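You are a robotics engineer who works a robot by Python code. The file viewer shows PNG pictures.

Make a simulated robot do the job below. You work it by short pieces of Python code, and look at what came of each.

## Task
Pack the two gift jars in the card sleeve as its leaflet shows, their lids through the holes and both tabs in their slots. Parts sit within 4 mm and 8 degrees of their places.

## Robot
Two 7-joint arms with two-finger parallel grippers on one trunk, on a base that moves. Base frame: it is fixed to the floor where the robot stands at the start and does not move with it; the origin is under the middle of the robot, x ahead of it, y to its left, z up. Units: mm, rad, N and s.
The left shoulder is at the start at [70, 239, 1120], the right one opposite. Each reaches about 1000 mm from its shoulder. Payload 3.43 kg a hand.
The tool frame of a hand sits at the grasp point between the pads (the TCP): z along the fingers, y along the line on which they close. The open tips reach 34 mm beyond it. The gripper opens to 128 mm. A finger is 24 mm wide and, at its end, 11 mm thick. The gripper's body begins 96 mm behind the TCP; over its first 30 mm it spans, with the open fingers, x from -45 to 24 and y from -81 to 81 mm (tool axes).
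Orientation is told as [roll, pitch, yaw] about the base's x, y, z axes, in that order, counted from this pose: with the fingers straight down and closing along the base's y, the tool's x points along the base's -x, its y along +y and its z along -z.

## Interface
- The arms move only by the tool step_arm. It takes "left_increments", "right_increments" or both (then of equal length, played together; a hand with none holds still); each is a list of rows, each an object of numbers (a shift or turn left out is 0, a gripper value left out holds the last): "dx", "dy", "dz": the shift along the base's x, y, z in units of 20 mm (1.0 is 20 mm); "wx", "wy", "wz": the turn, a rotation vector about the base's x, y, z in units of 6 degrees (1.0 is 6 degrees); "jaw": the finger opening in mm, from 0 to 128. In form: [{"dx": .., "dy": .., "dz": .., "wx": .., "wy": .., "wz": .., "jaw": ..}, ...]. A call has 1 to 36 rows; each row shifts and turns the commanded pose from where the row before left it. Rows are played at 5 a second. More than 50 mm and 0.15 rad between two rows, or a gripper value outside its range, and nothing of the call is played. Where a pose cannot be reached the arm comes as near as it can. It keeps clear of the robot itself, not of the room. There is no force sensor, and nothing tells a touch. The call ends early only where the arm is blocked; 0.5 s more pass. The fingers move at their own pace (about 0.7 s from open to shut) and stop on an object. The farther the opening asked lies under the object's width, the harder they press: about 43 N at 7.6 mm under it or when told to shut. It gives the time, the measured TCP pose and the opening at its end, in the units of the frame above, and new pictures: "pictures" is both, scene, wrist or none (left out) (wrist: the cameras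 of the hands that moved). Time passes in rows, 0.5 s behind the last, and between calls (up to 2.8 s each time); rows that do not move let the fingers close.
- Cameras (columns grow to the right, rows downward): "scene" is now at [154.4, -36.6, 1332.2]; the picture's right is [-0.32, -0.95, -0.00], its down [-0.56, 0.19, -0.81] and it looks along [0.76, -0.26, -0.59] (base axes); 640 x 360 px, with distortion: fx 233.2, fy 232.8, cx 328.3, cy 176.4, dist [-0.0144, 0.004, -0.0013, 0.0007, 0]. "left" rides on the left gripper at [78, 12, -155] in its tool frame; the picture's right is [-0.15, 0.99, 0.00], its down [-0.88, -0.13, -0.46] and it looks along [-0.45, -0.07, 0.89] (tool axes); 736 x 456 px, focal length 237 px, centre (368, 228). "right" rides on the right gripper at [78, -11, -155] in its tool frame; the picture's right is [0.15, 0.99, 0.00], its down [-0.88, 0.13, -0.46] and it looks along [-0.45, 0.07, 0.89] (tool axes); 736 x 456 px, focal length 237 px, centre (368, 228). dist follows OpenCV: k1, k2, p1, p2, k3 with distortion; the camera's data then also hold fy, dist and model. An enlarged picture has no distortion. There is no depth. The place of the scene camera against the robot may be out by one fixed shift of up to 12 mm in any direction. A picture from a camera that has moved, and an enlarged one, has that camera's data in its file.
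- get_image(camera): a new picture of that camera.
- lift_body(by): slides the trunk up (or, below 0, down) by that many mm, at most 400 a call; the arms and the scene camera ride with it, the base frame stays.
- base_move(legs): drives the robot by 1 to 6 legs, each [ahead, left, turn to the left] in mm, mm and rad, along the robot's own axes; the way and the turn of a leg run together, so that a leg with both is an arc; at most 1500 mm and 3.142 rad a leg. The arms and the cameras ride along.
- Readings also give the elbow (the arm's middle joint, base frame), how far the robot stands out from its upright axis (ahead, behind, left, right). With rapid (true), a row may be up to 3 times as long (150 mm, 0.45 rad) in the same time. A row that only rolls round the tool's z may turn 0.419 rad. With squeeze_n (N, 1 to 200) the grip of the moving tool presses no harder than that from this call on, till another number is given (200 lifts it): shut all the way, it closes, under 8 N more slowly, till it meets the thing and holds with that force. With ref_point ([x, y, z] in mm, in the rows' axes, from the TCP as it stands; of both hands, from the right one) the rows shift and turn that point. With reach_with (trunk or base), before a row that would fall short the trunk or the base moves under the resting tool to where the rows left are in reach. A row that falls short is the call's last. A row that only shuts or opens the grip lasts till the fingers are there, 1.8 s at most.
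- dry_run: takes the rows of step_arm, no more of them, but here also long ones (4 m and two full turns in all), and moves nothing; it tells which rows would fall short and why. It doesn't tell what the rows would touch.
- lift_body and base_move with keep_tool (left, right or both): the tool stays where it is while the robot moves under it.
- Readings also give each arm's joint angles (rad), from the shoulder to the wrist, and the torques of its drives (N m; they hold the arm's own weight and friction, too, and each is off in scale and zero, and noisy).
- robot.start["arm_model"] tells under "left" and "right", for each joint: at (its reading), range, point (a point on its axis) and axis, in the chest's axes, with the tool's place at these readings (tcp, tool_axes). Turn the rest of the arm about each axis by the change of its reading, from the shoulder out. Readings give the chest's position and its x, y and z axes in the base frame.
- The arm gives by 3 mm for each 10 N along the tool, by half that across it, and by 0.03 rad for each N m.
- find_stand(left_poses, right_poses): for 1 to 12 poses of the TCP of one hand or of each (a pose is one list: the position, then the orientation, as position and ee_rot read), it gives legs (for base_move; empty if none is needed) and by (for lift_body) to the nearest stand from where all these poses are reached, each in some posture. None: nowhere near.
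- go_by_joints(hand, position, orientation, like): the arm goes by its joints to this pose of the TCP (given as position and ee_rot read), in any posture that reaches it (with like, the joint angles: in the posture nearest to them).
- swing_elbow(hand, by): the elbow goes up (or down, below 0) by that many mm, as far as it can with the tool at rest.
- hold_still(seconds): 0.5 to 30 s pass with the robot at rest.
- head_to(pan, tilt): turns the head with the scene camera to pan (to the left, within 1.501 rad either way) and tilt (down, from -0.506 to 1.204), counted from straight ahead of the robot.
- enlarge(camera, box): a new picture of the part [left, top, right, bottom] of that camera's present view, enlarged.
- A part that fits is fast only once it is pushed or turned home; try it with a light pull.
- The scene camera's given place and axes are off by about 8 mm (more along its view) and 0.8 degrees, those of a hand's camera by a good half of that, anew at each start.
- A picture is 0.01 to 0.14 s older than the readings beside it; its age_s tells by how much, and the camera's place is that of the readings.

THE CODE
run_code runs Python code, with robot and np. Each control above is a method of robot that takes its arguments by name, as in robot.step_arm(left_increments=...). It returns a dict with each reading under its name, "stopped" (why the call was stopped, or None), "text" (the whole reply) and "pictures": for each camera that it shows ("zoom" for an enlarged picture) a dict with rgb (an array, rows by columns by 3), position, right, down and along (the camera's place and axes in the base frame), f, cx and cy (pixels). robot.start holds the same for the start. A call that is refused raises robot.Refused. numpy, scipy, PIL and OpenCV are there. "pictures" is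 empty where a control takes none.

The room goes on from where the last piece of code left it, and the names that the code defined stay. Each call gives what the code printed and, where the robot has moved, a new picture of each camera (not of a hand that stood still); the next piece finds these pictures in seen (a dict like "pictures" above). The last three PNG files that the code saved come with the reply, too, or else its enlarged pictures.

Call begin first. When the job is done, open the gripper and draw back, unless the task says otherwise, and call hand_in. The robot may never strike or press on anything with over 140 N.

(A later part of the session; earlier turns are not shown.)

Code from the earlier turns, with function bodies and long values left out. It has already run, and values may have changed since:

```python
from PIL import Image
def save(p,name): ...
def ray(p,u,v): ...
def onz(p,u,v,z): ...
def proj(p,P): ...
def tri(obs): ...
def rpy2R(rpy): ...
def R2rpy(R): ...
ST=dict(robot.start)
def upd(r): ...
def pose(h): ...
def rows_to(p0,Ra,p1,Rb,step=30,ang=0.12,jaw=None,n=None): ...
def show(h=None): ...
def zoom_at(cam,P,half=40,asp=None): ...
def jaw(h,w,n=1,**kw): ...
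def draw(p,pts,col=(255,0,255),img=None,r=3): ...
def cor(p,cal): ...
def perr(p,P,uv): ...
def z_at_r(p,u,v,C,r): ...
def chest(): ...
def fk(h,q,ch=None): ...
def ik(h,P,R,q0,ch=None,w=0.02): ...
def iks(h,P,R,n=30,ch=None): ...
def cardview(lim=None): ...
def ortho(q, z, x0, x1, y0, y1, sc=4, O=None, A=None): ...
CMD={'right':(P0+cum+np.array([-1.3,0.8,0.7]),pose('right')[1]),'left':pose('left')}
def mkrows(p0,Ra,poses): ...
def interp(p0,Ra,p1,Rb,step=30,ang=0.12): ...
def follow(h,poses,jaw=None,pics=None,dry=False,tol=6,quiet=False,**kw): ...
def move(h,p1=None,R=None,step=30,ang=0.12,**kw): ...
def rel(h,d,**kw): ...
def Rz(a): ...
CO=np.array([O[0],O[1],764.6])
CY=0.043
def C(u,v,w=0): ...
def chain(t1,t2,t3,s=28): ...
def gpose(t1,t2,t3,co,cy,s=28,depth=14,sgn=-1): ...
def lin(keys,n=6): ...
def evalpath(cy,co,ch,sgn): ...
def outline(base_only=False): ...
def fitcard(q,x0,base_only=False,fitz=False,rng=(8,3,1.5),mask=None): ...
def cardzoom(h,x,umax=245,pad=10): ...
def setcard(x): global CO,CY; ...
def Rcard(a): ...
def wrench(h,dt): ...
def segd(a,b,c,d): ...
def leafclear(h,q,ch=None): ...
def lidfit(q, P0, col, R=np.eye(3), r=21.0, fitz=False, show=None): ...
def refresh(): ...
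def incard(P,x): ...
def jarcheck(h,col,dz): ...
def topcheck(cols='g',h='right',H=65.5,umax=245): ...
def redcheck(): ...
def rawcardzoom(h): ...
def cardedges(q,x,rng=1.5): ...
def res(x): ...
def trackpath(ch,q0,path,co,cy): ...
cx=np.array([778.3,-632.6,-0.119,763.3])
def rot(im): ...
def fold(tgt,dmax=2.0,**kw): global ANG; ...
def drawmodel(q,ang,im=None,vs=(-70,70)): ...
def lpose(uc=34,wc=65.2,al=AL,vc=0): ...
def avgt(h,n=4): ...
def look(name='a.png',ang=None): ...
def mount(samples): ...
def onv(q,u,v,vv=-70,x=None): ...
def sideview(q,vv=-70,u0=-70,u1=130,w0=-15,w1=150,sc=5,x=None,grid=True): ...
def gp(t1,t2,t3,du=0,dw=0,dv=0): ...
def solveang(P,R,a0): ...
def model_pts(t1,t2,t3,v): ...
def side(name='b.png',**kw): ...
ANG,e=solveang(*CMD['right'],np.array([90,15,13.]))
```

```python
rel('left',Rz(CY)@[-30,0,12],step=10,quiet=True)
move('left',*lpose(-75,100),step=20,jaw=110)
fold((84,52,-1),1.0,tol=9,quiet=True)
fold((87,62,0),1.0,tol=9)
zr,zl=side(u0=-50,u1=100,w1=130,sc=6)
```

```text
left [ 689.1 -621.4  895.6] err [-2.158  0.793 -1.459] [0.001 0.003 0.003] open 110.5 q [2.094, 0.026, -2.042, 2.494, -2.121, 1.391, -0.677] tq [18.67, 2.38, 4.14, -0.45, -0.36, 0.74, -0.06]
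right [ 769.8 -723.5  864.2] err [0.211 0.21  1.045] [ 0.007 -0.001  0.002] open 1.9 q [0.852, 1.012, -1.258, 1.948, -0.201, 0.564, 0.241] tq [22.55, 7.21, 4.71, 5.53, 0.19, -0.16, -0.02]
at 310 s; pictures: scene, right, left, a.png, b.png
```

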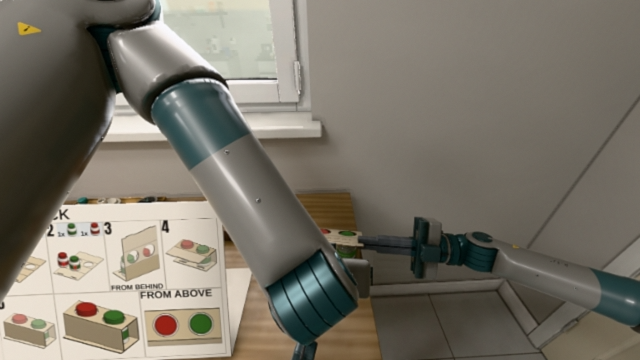

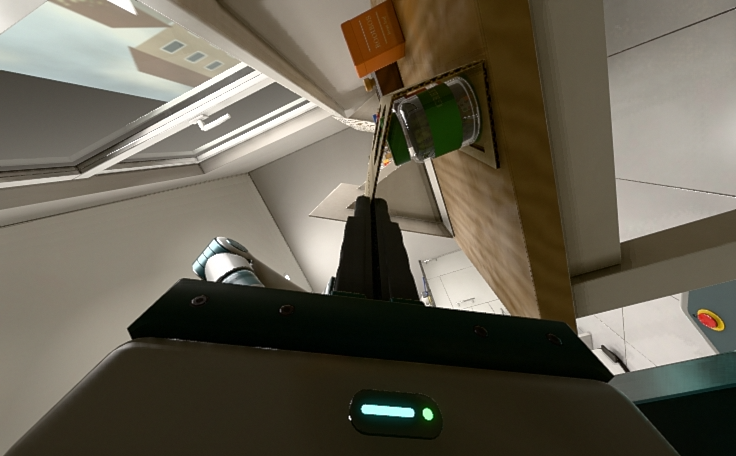

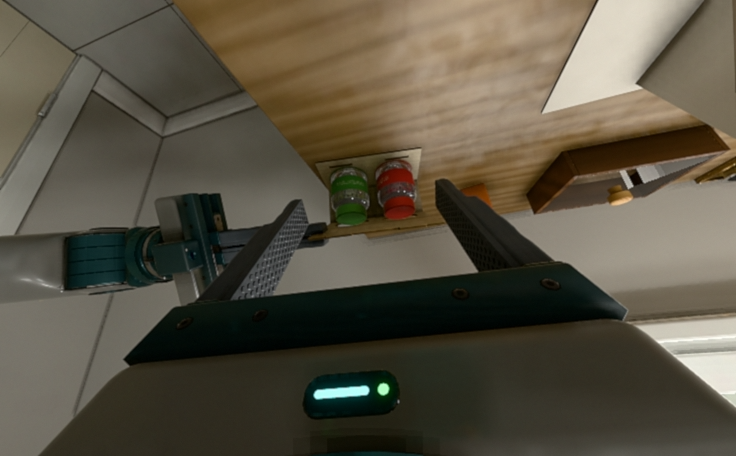

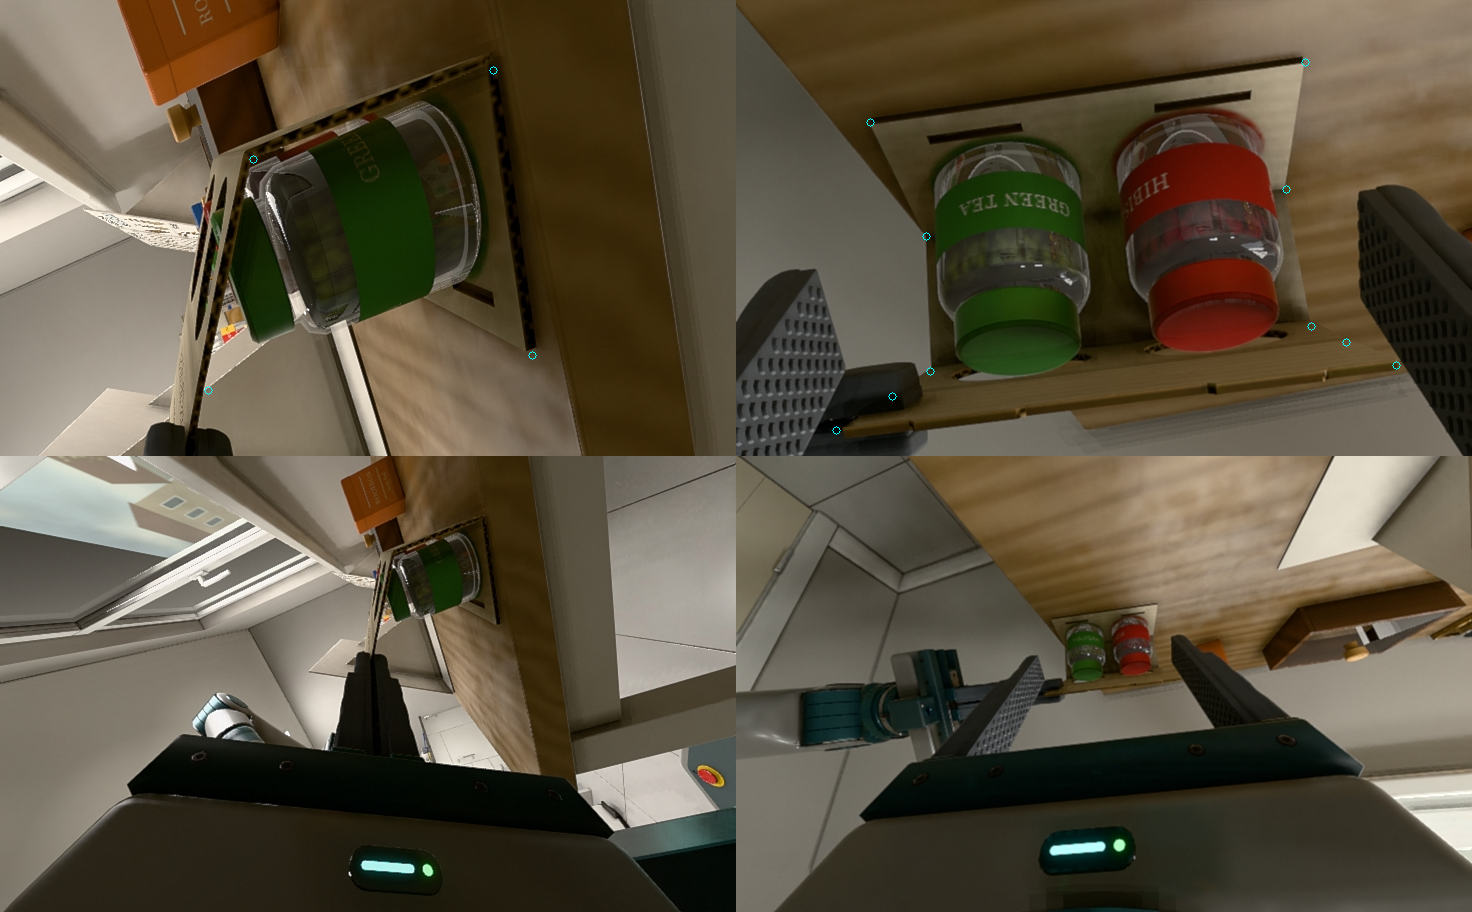

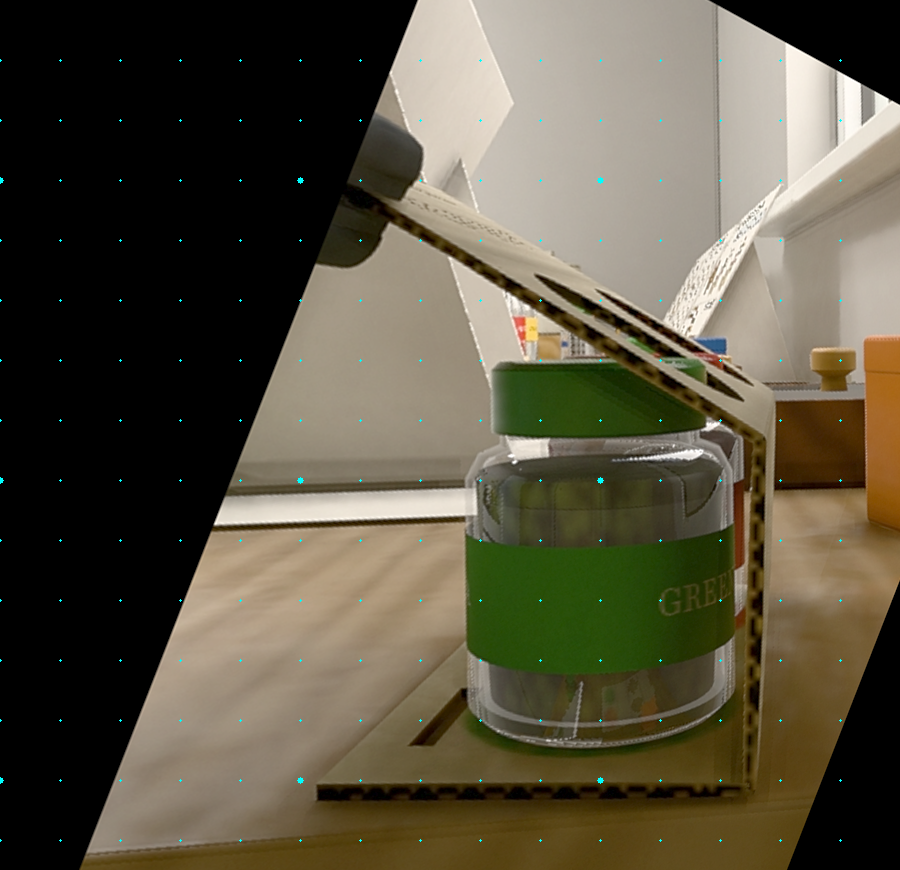

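```python
def side(name='b.png',vv=-70,**kw):
    zr,zl=look()
    im=sideview(zr,vv=vv,**kw)
    Image.fromarray(im).save(name); return zr,zl
fold((89.5,68,0),1.0,tol=9,quiet=True)
fold((90,76,0),1.0,tol=9)
zr,zl=side(u0=-30,u1=100,w1=100,sc=7)
```

```text
right [ 756.7 -722.   840.3] err [-0.345  0.21   0.364] [0.002 0.002 0.006] open 1.9 q [0.738, 0.995, -1.175, 1.946, -0.29, 0.576, -0.024] tq [21.47, 6.33, 5.19, 6.4, 0.44, 0.14, -0.05]
at 314 s; pictures: scene, right, a.png, b.png
```

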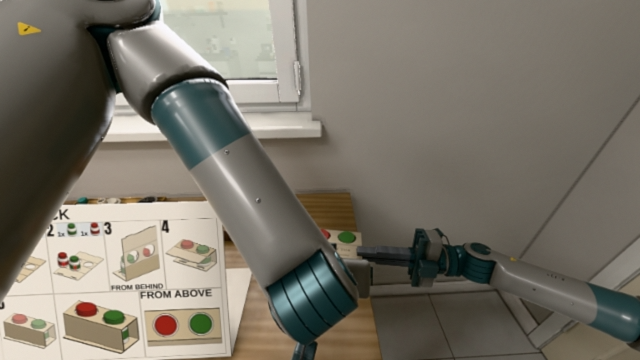

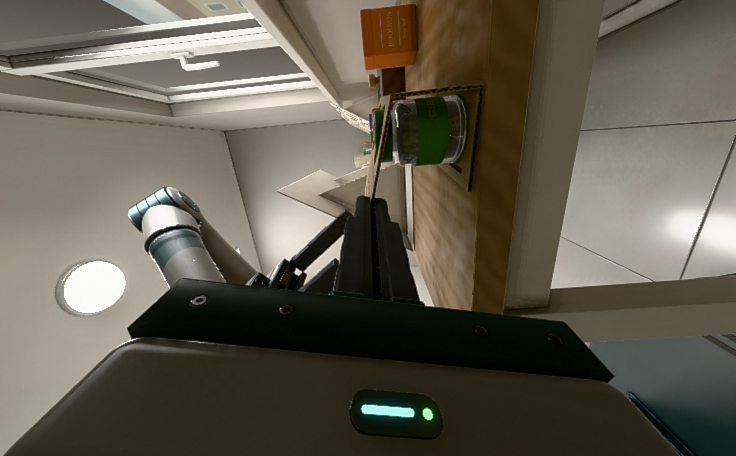

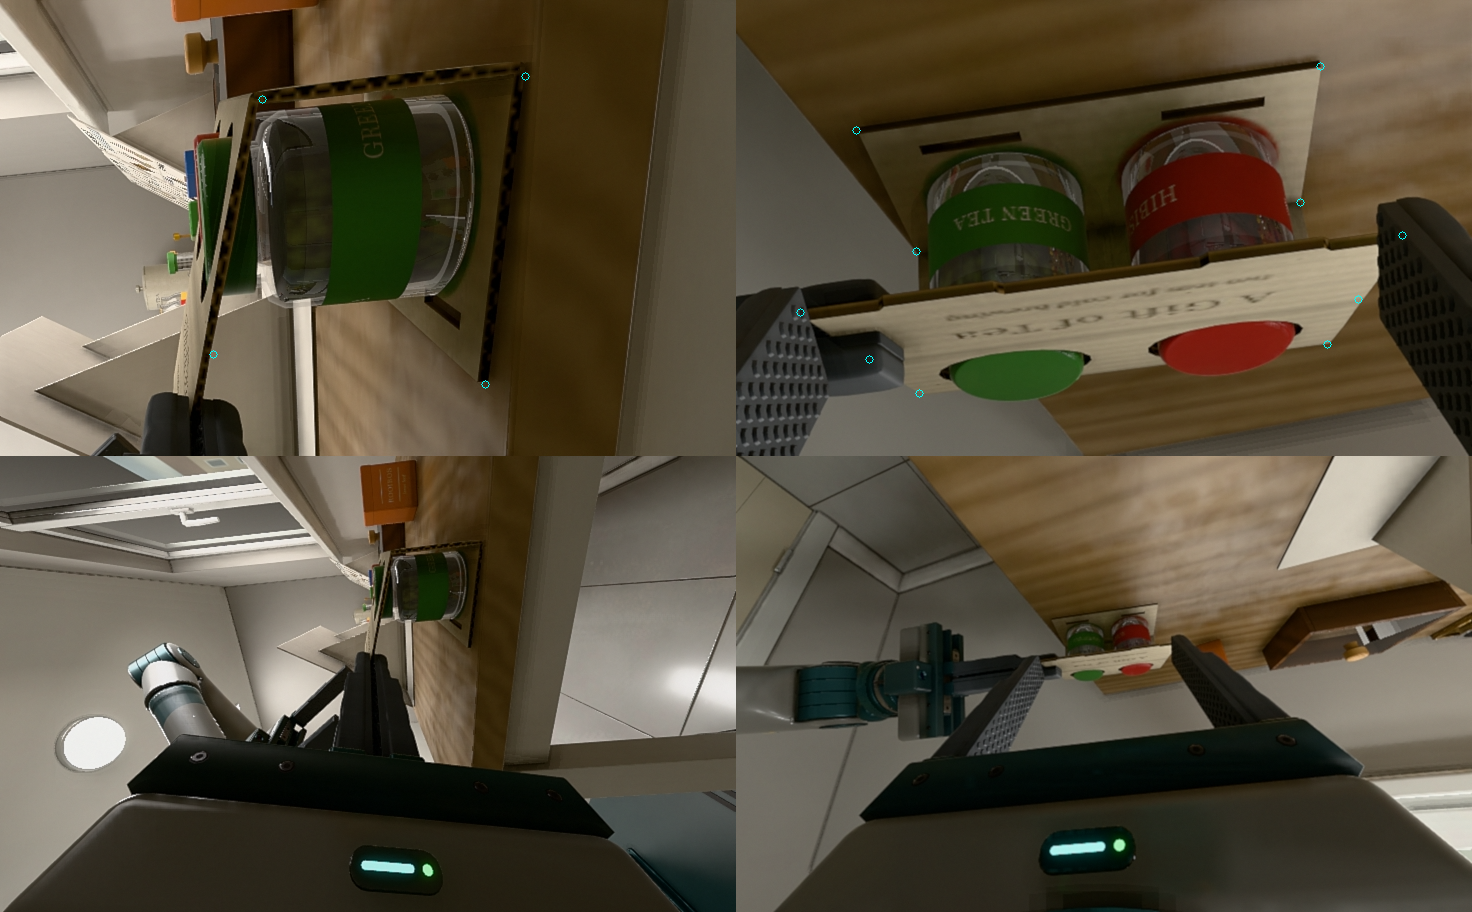

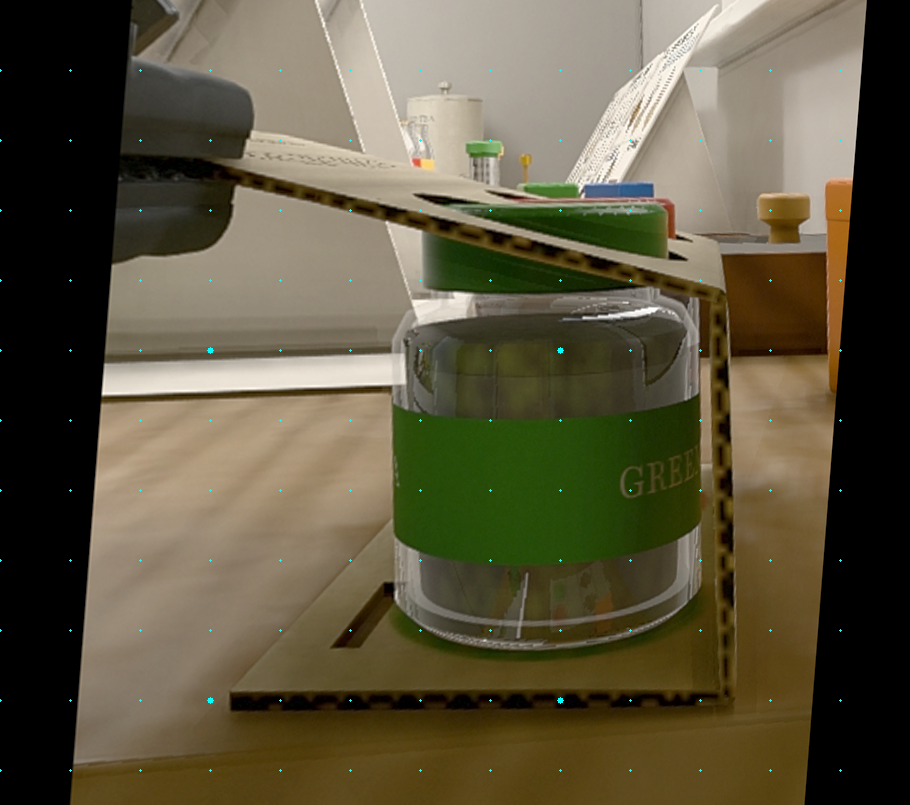

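```python
fold((90,91,0),1.0,tol=9)
zr,zl=side(u0=-30,u1=100,w1=100,sc=7)
```

```text
right [ 754.9 -720.9  816.9] err [ 0.358  1.011 -0.911] [ 0.001 -0.004  0.   ] open 1.9 q [0.668, 0.97, -1.133, 1.916, -0.326, 0.593, -0.305] tq [20.0, 7.4, 5.36, 6.32, 0.56, 0.32, -0.04]
at 318 s; pictures: scene, right, a.png, b.png
```

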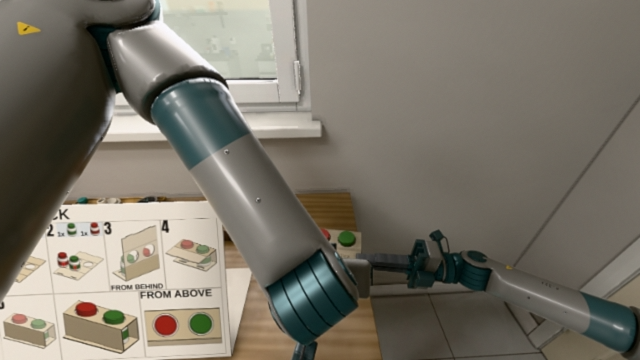

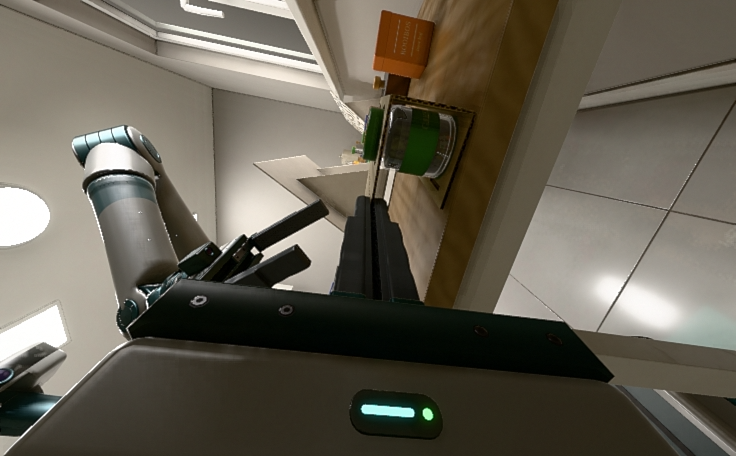

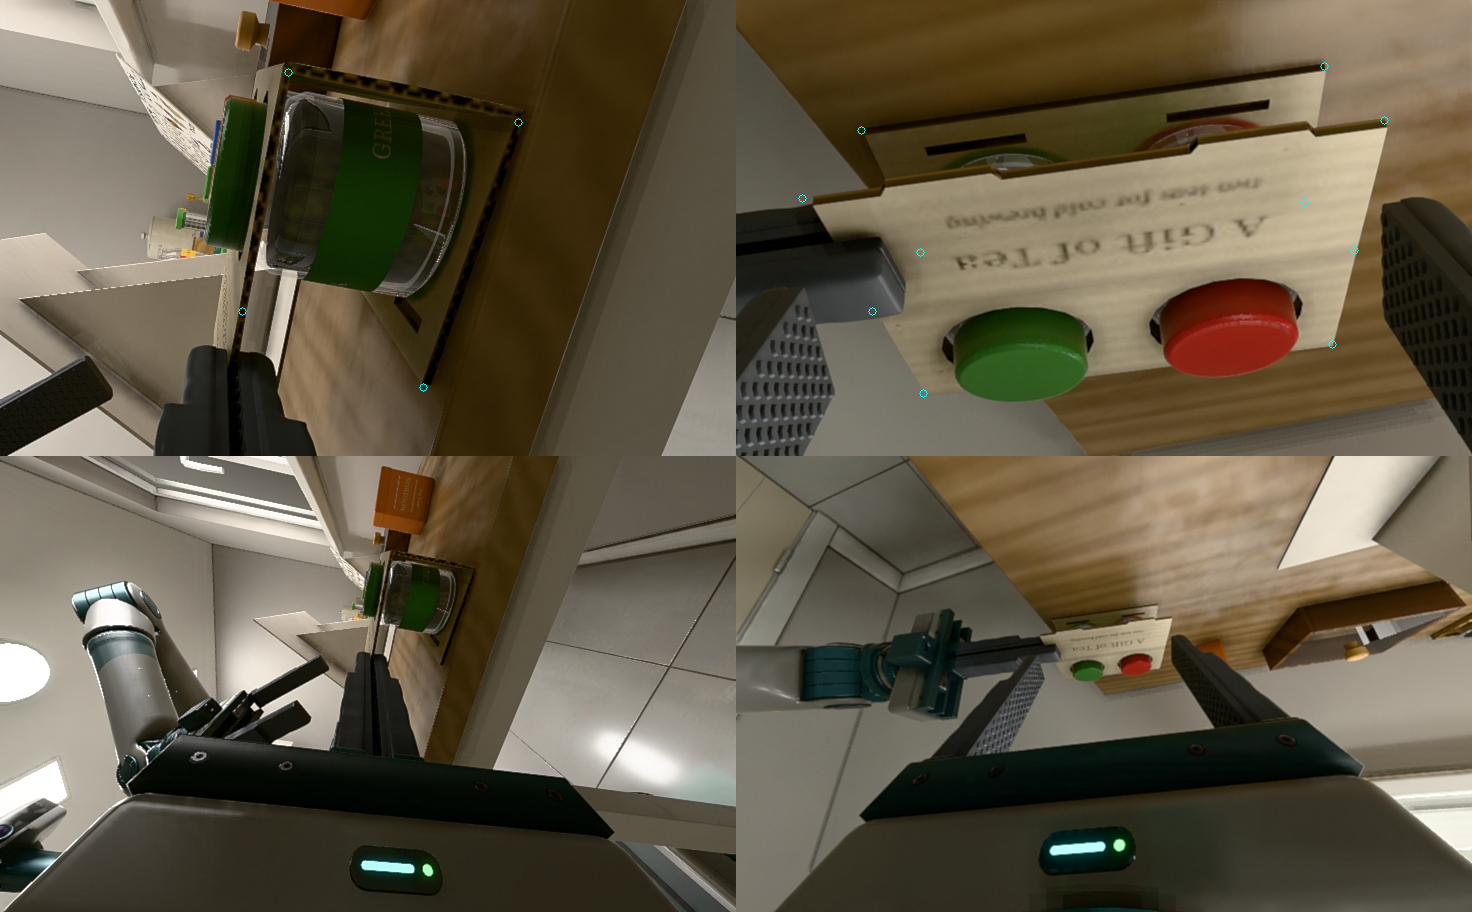

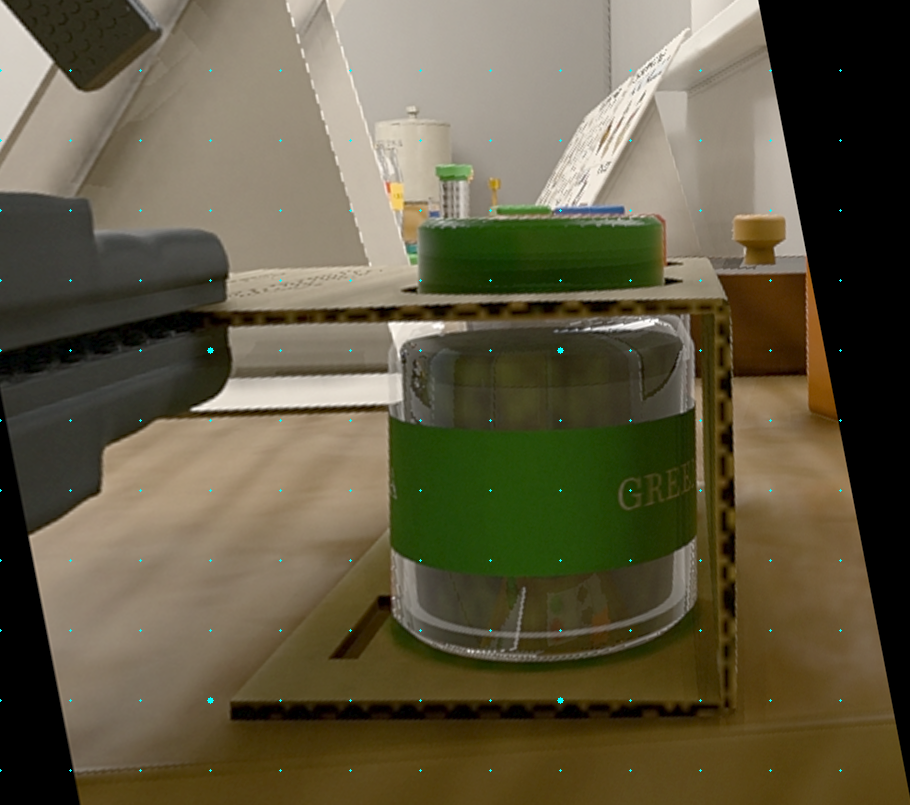

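```python
move('left',*lpose(-40,105),step=20,jaw=55,quiet=True)
move('left',*lpose(37,90),step=15,quiet=True)
move('left',*lpose(37.5,71,vc=0.),step=5)
tl0=avgt('left',2)
for k in range(10):
    rel('left',Rz(CY)@[0.2,0,-1.0],step=4,tol=10)
    if tl0[0]-ST['left_joint torques'][0]>3.8 and pose('left')[0][2]-CMD['left'][0][2]>3: break
zr,zl=side(u0=-30,u1=100,w1=100,sc=7)
```

```text
left [ 801.8 -634.5  866.1] err [-1.162  1.049 -1.959] [-0.003  0.004  0.003] open 55.0 q [2.019, 0.117, -2.138, 2.208, -2.197, 1.213, -0.96] tq [22.0, 1.48, 4.32, -1.33, -0.37, 0.53, -0.11]
left [ 802.8 -634.8  865. ] err [-0.361  0.772 -2.059] [-0.001  0.004  0.003] open 55.0 q [2.023, 0.112, -2.147, 2.208, -2.199, 1.206, -0.953] tq [22.74, 1.93, 4.45, -1.74, -0.38, 0.52, 0.03]
left [ 802.3 -634.5  864.8] err [-1.059  1.096 -1.259] [-0.002  0.004  0.002] open 55.0 q [2.023, 0.112, -2.149, 2.206, -2.201, 1.204, -0.953] tq [22.03, 3.16, 4.9, -1.48, -0.22, 0.25, -0.14]
left [ 802.3 -634.4  864.7] err [-1.258  1.22  -0.359] [-0.001  0.     0.004] open 55.2 q [2.021, 0.112, -2.149, 2.206, -2.203, 1.206, -0.951] tq [19.12, 2.46, 3.53, -0.92, -0.22, 0.28, -0.02]
left [ 802.2 -634.4  864.6] err [-1.556  1.244  0.541] [-0.001 -0.001  0.004] open 55.2 q [2.021, 0.11, -2.149, 2.206, -2.206, 1.208, -0.949] tq [19.47, 0.58, 4.57, -1.18, 0.07, -0.3, -0.12]
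left [ 802.2 -634.4  864.5] err [-1.755  1.267  1.441] [ 0.001 -0.001  0.006] open 55.2 q [2.019, 0.108, -2.149, 2.206, -2.206, 1.21, -0.949] tq [18.27, 1.07, 3.54, -0.63, 0.13, -0.51, -0.07]
left [ 802.2 -634.4  864.5] err [-1.954  1.291  2.441] [ 0.001 -0.001  0.006] open 55.2 q [2.019, 0.11, -2.15, 2.206, -2.206, 1.21, -0.949] tq [17.63, 1.31, 3.17, -0.72, 0.26, -0.35, -0.26]
left [ 802.2 -634.4  864.5] err [-2.152  1.315  3.441] [-0.001 -0.001  0.004] open 55.2 q [2.019, 0.11, -2.15, 2.204, -2.208, 1.21, -0.949] tq [16.81, 1.27, 2.55, -0.1, 0.18, -0.41, -0.01]
at 326 s; pictures: scene, left, a.png, b.png
```

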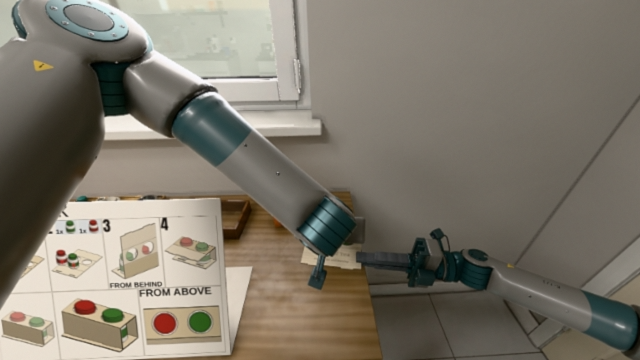

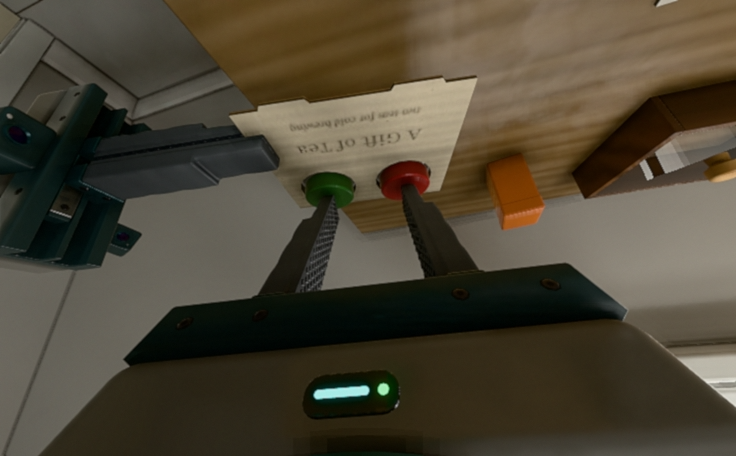

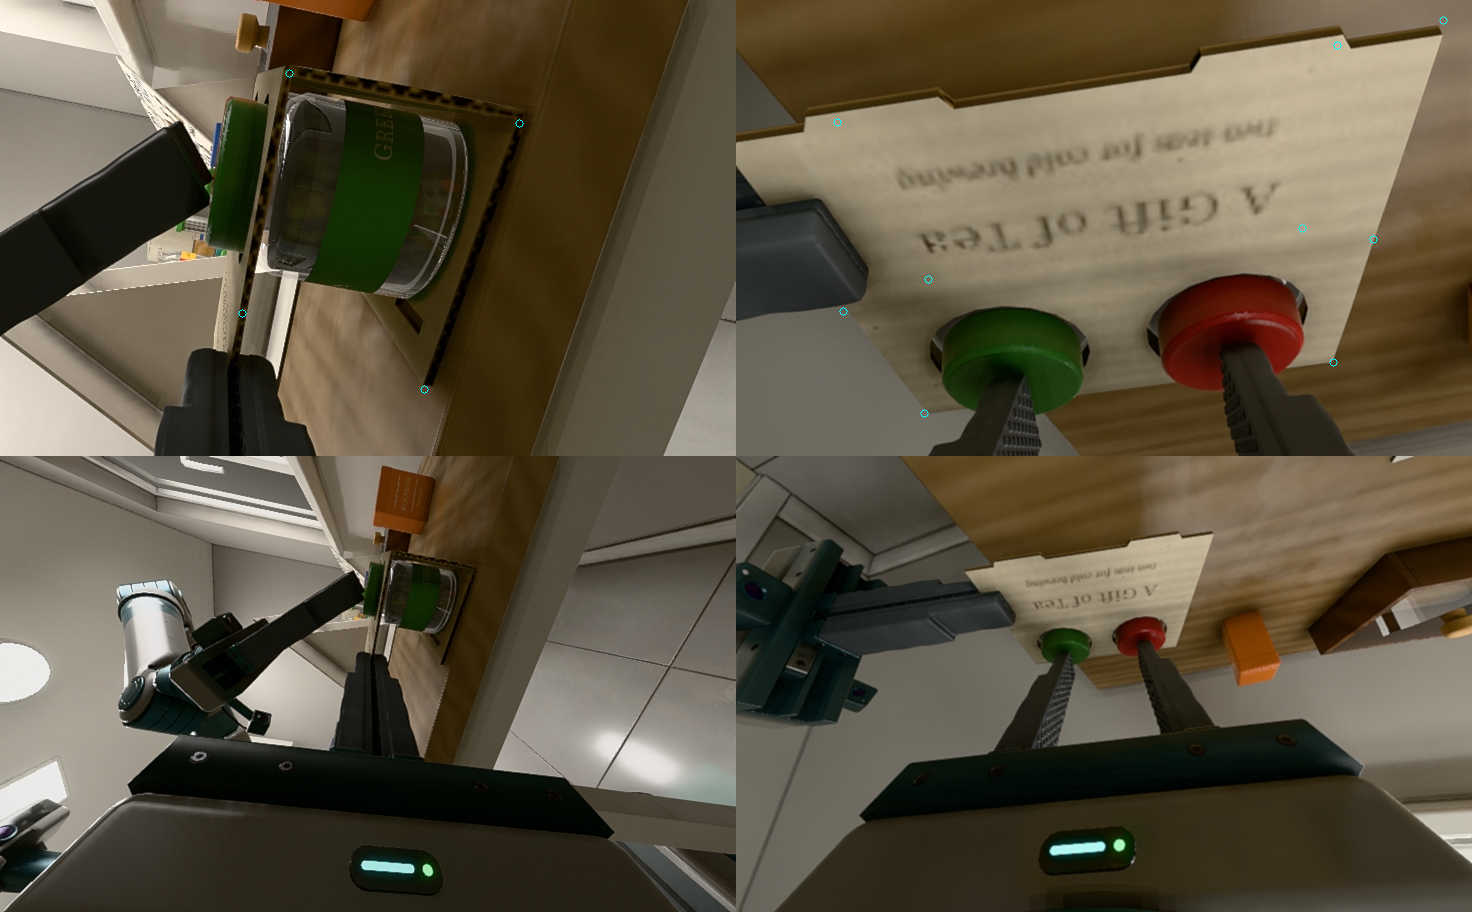

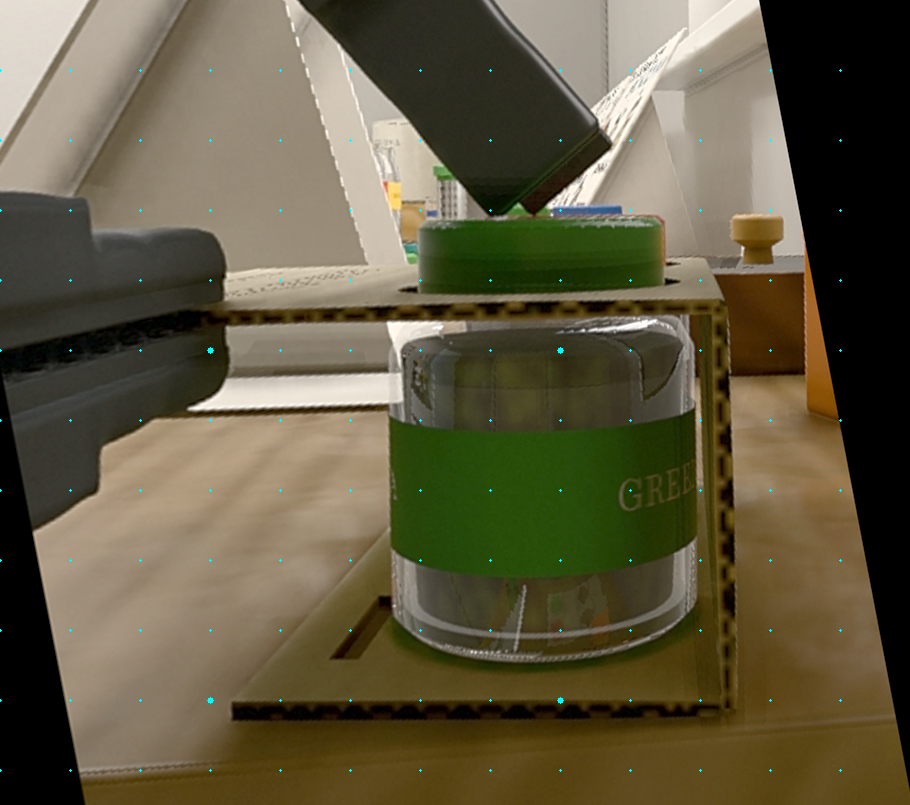

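```python
fold((90,88,25),1.5,tol=9,quiet=True)
print(ST['left_position'],ST['left_joint torques'])
fold((90,84,68),1.5,tol=9)
print(ST['left_position'],ST['left_joint torques'])
zr,zl=side(u0=-30,u1=100,w1=100,sc=7)
```

```text
[802.2, -634.5, 864.4] [17.13, 1.73, 2.23, -0.56, 0.35, -0.48, -0.23]
right [ 769.3 -723.   800.7] err [ 0.231  0.648 -0.854] [-0.004  0.004 -0.005] open 1.9 q [0.487, 0.871, -0.845, 1.859, -0.623, 0.702, -1.115] tq [21.61, 8.36, 5.44, 10.45, 1.37, -0.03, -0.26]
[802.3, -634.5, 864.4] [17.05, 2.14, 2.34, -0.01, 0.49, -0.41, -0.06]
at 337 s; pictures: scene, right, a.png, b.png
```

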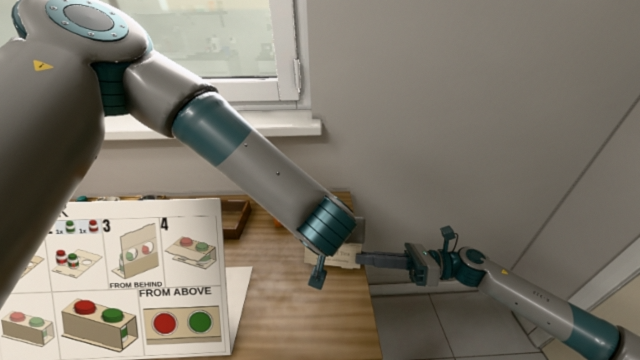

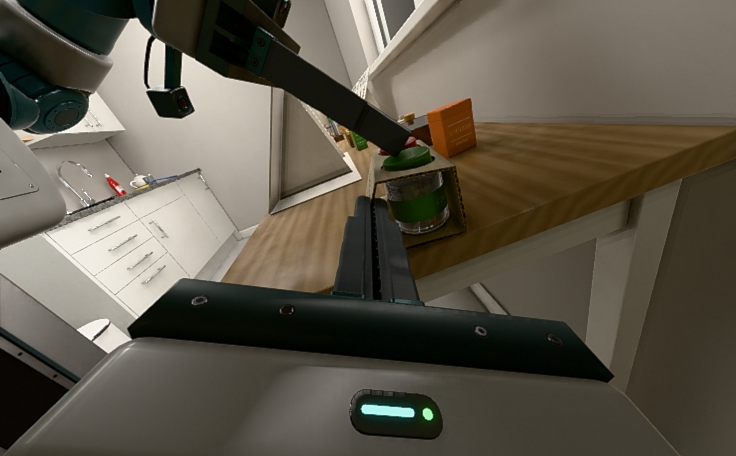

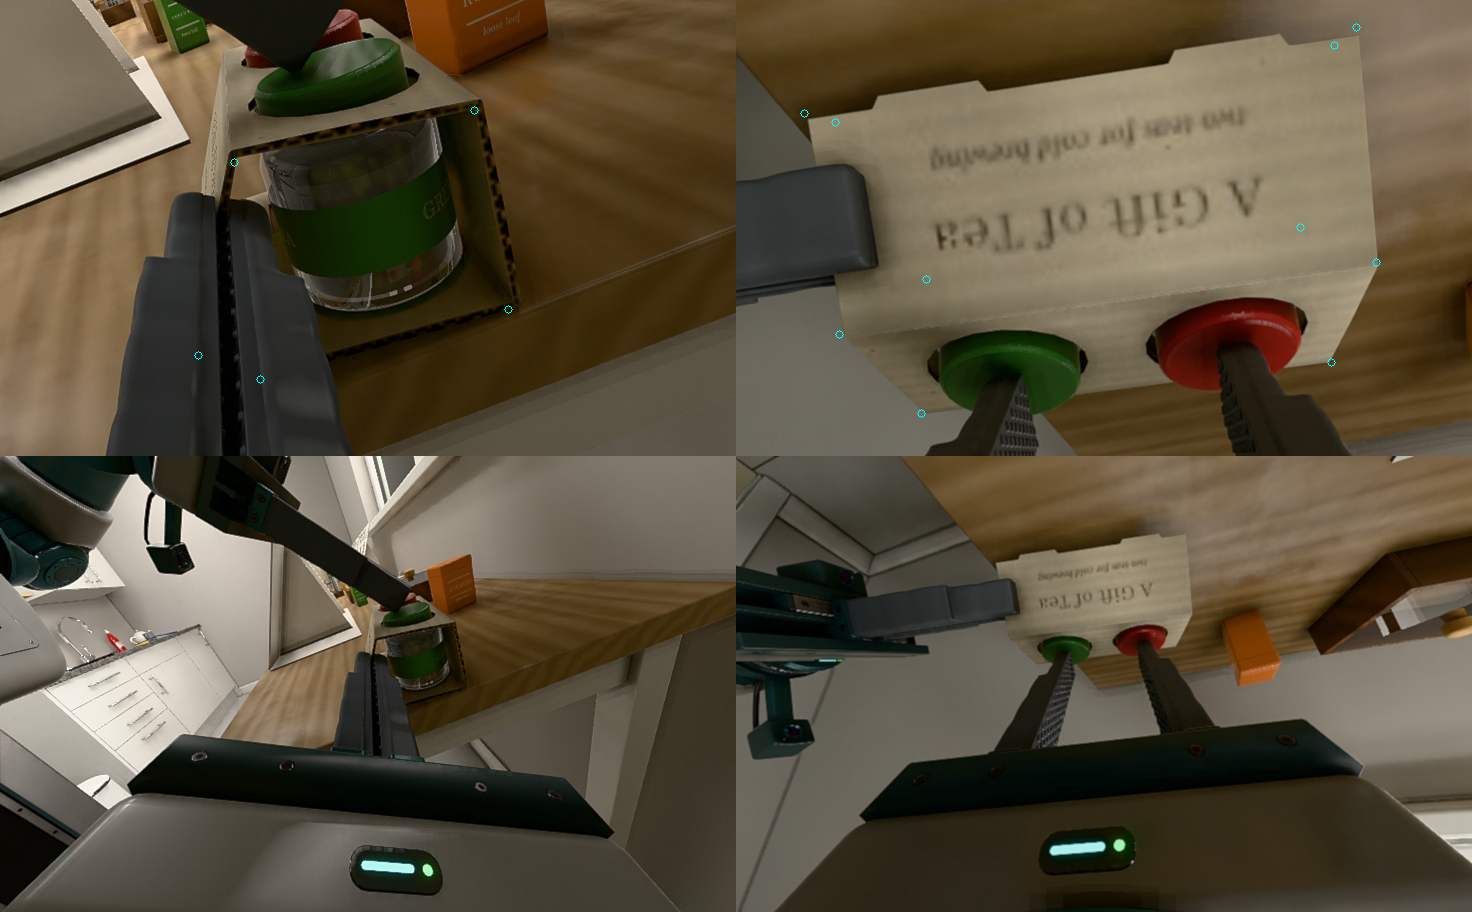

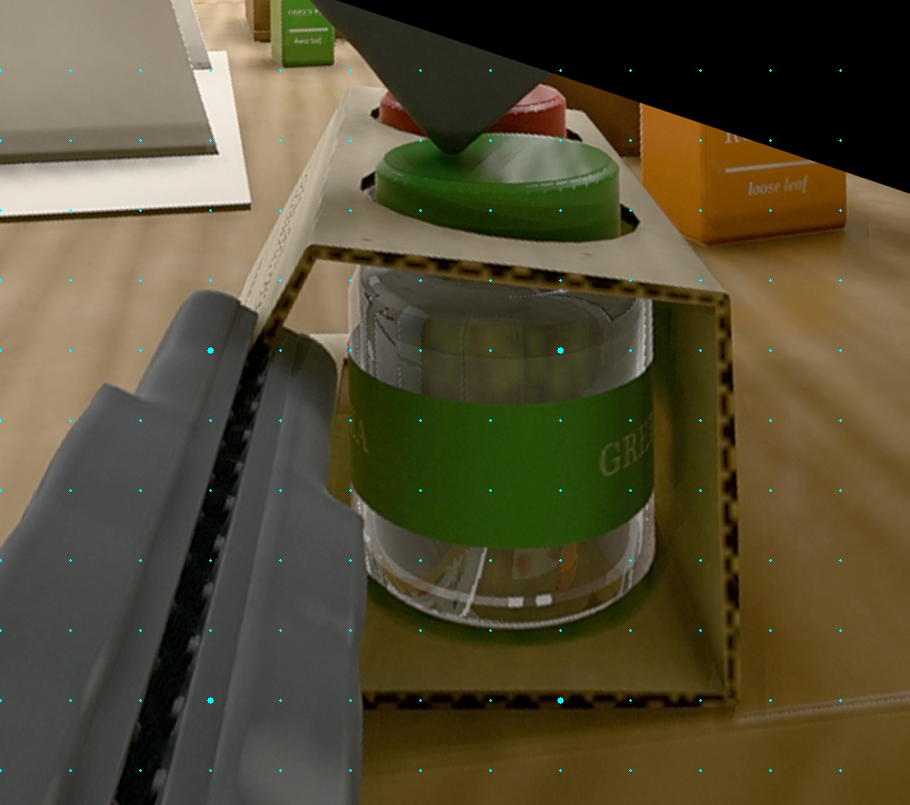

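```python
fold((90,84,85),1.5,tol=9,quiet=True)
fold((90,84,93),1.0,tol=9)
zr,zl=side(u0=-30,u1=100,w1=100,sc=7)
def slotzoom(name='c.png'):
    ims=[];zs=[]
    for v in (-38,38):
        p,z=zoom_at('left',C(13,v,3),20); ims.append(rot(rot(z['rgb']))); zs.append(cor(z,'left'))
    Image.fromarray(np.hstack(ims[::-1])).save(name); return zs
zs=slotzoom()
```

```text
right [ 781.8 -723.   799.6] err [1.548 1.985 1.169] [ 0.003 -0.003 -0.007] open 1.9 q [0.45, 0.819, -0.754, 1.815, -0.696, 0.763, -1.499] tq [20.67, 7.73, 5.08, 10.33, 1.06, 0.18, -0.14]
at 343 s; pictures: scene, right, a.png, b.png, c.png
```

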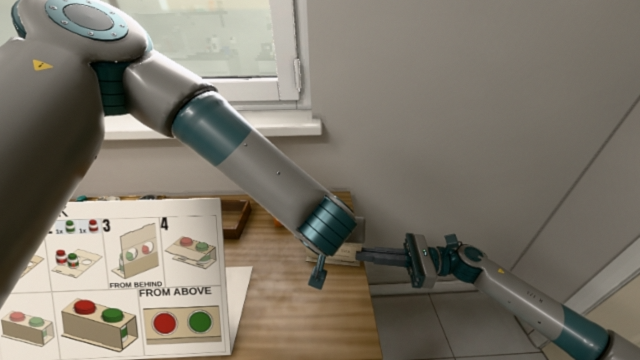

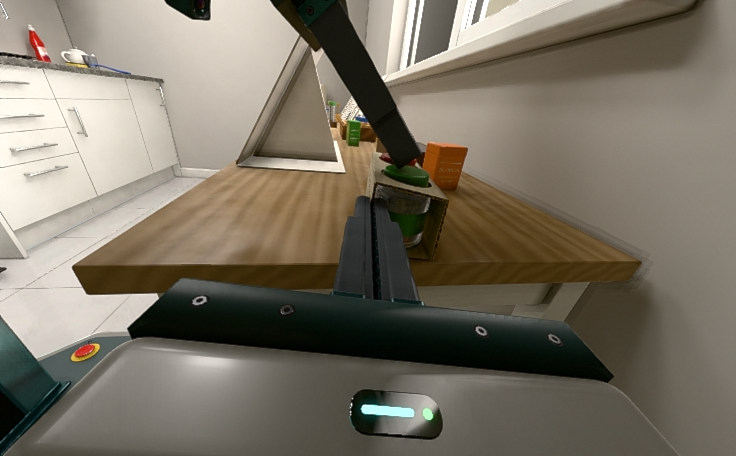

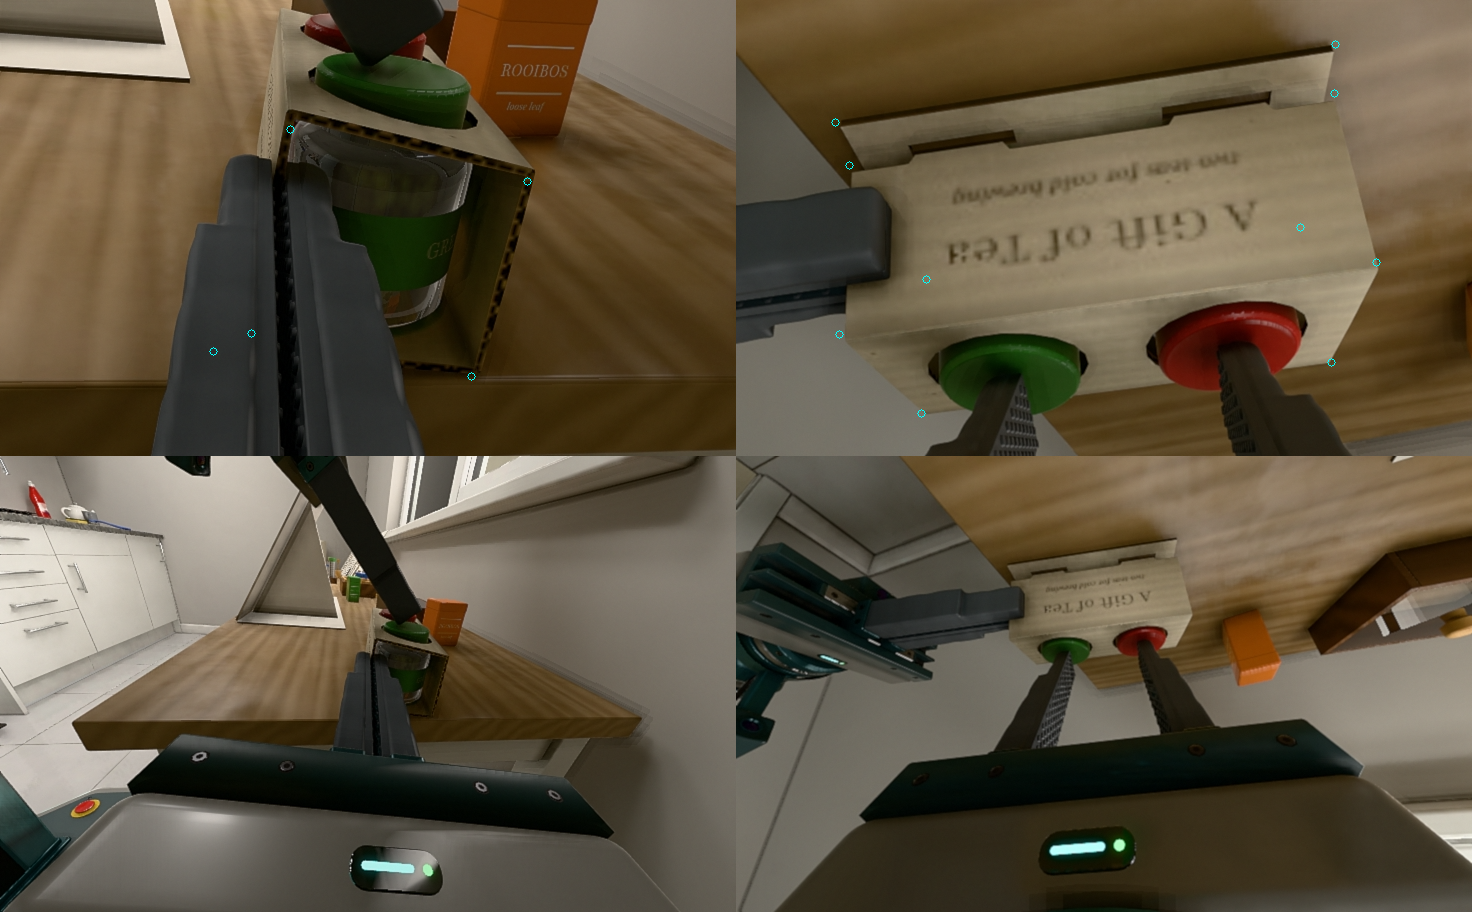

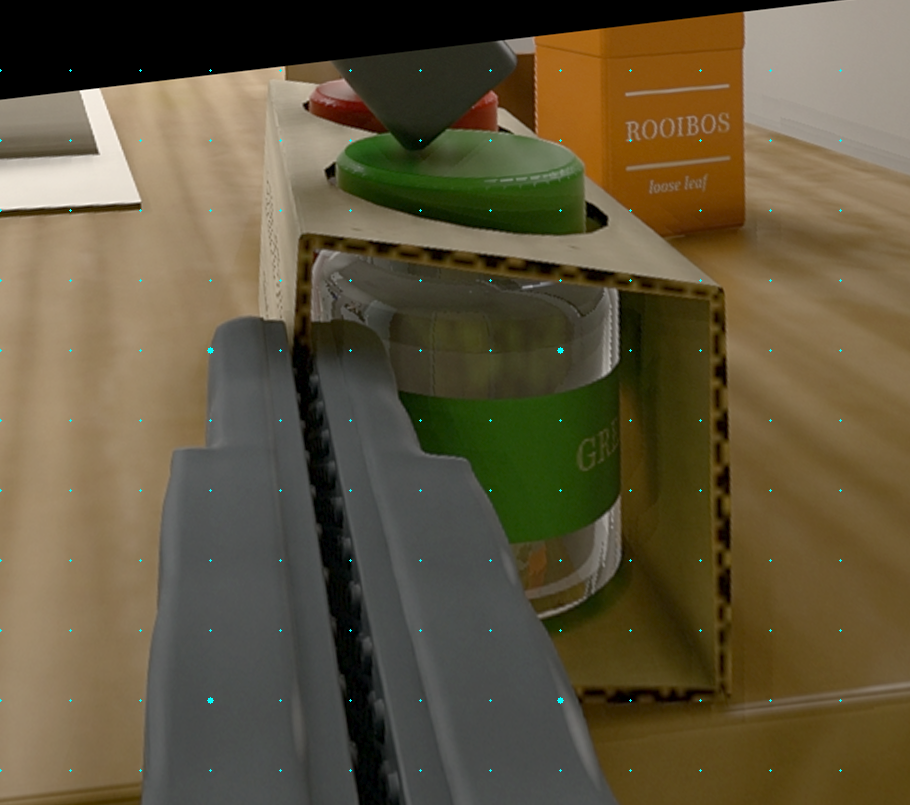

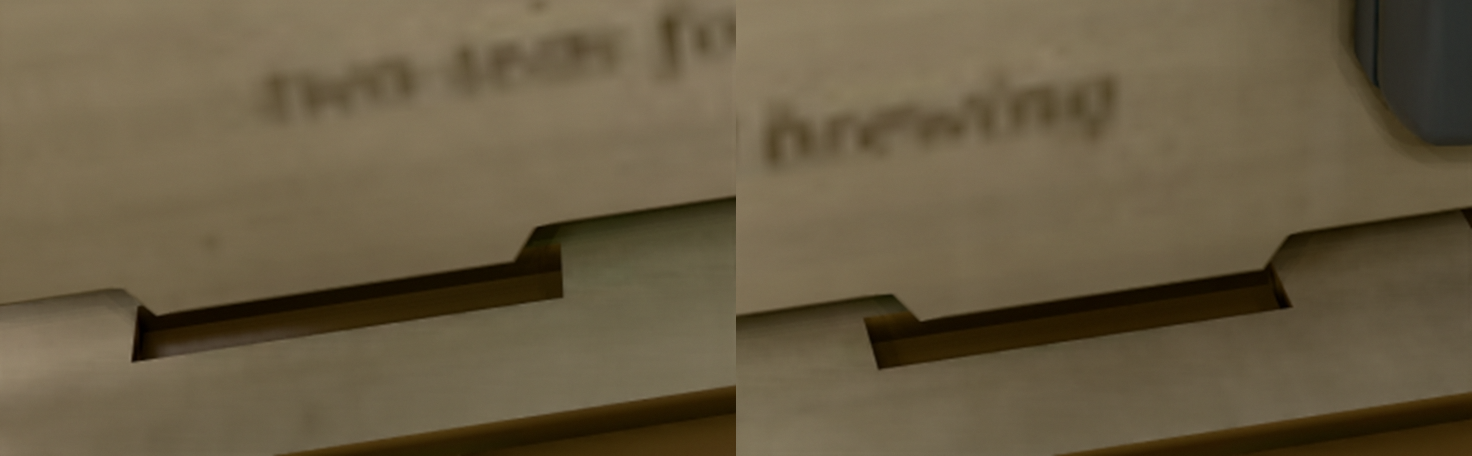

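```python
def unrot(u,v): return 735-u,455-v
def tabpos(z,slotpts,tabpts,h):
    s=np.array([incard(onz(z,*unrot(*p),CO[2]),cx) for p in slotpts]); t=np.array([incard(onz(z,*unrot(*p),CO[2]+h),cx) for p in tabpts])
    print('slot front',s[:,:2].round(1).tolist(),'tab outer',t[:,:2].round(1).tolist(),'tab outer - slot front',(t[:,0].mean()-s[:,0].mean()).round(2),'dv',(t[:,1].mean()-s[:,1].mean()).round(2))
for h in (2.7,3.5):
    tabpos(zs[1],[(132,362),(563,297)],[(157,316),(515,261)],h)
    tabpos(zs[0],[(878-736,369),(1292-736,307)],[(919-736,321),(1266-736,268)],h)
print(incard(zs[0]['position'],cx))
```

```text
slot front [[12.5, 53.8], [12.5, 22.4]] tab outer [[13.7, 51.7], [13.9, 25.6]] tab outer - slot front 1.32 dv 0.53
slot front [[12.4, -21.2], [12.4, -52.9]] tab outer [[13.8, -24.7], [13.8, -51.3]] tab outer - slot front 1.38 dv -0.98
slot front [[12.5, 53.8], [12.5, 22.4]] tab outer [[13.1, 51.5], [13.2, 25.5]] tab outer - slot front 0.63 dv 0.4
slot front [[12.4, -21.2], [12.4, -52.9]] tab outer [[13.1, -24.5], [13.2, -51.0]] tab outer - slot front 0.69 dv -0.75
[-131.73    11.801  171.462]
at 343 s; pictures: none, as the robot has not moved
```

```python
fold((90,87,90.2),0.5,tol=9)
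zs=slotzoom('c1.png')
fold((90,90,87.3),0.5,tol=9)
zs=slotzoom('c2.png')
a=np.array(Image.open('c1.png'));b=np.array(Image.open('c2.png'))
Image.fromarray(np.vstack([a,b])).save('c.png')
```

```text
right [ 781.5 -725.   794.6] err [ 1.392 -0.032 -0.783] [ 0.004 -0.001 -0.007] open 1.9 q [0.443, 0.815, -0.754, 1.812, -0.698, 0.764, -1.506] tq [20.21, 7.41, 4.64, 9.08, 0.99, 0.25, -0.12]
right [ 781.1 -724.6  792.4] err [1.025 0.364 0.07 ] [ 0.004 -0.    -0.005] open 1.9 q [0.442, 0.812, -0.752, 1.803, -0.698, 0.771, -1.513] tq [20.29, 8.6, 4.93, 6.89, 0.99, 0.14, -0.17]
at 346 s; pictures: scene, right, c1.png, c2.png, c.png
```

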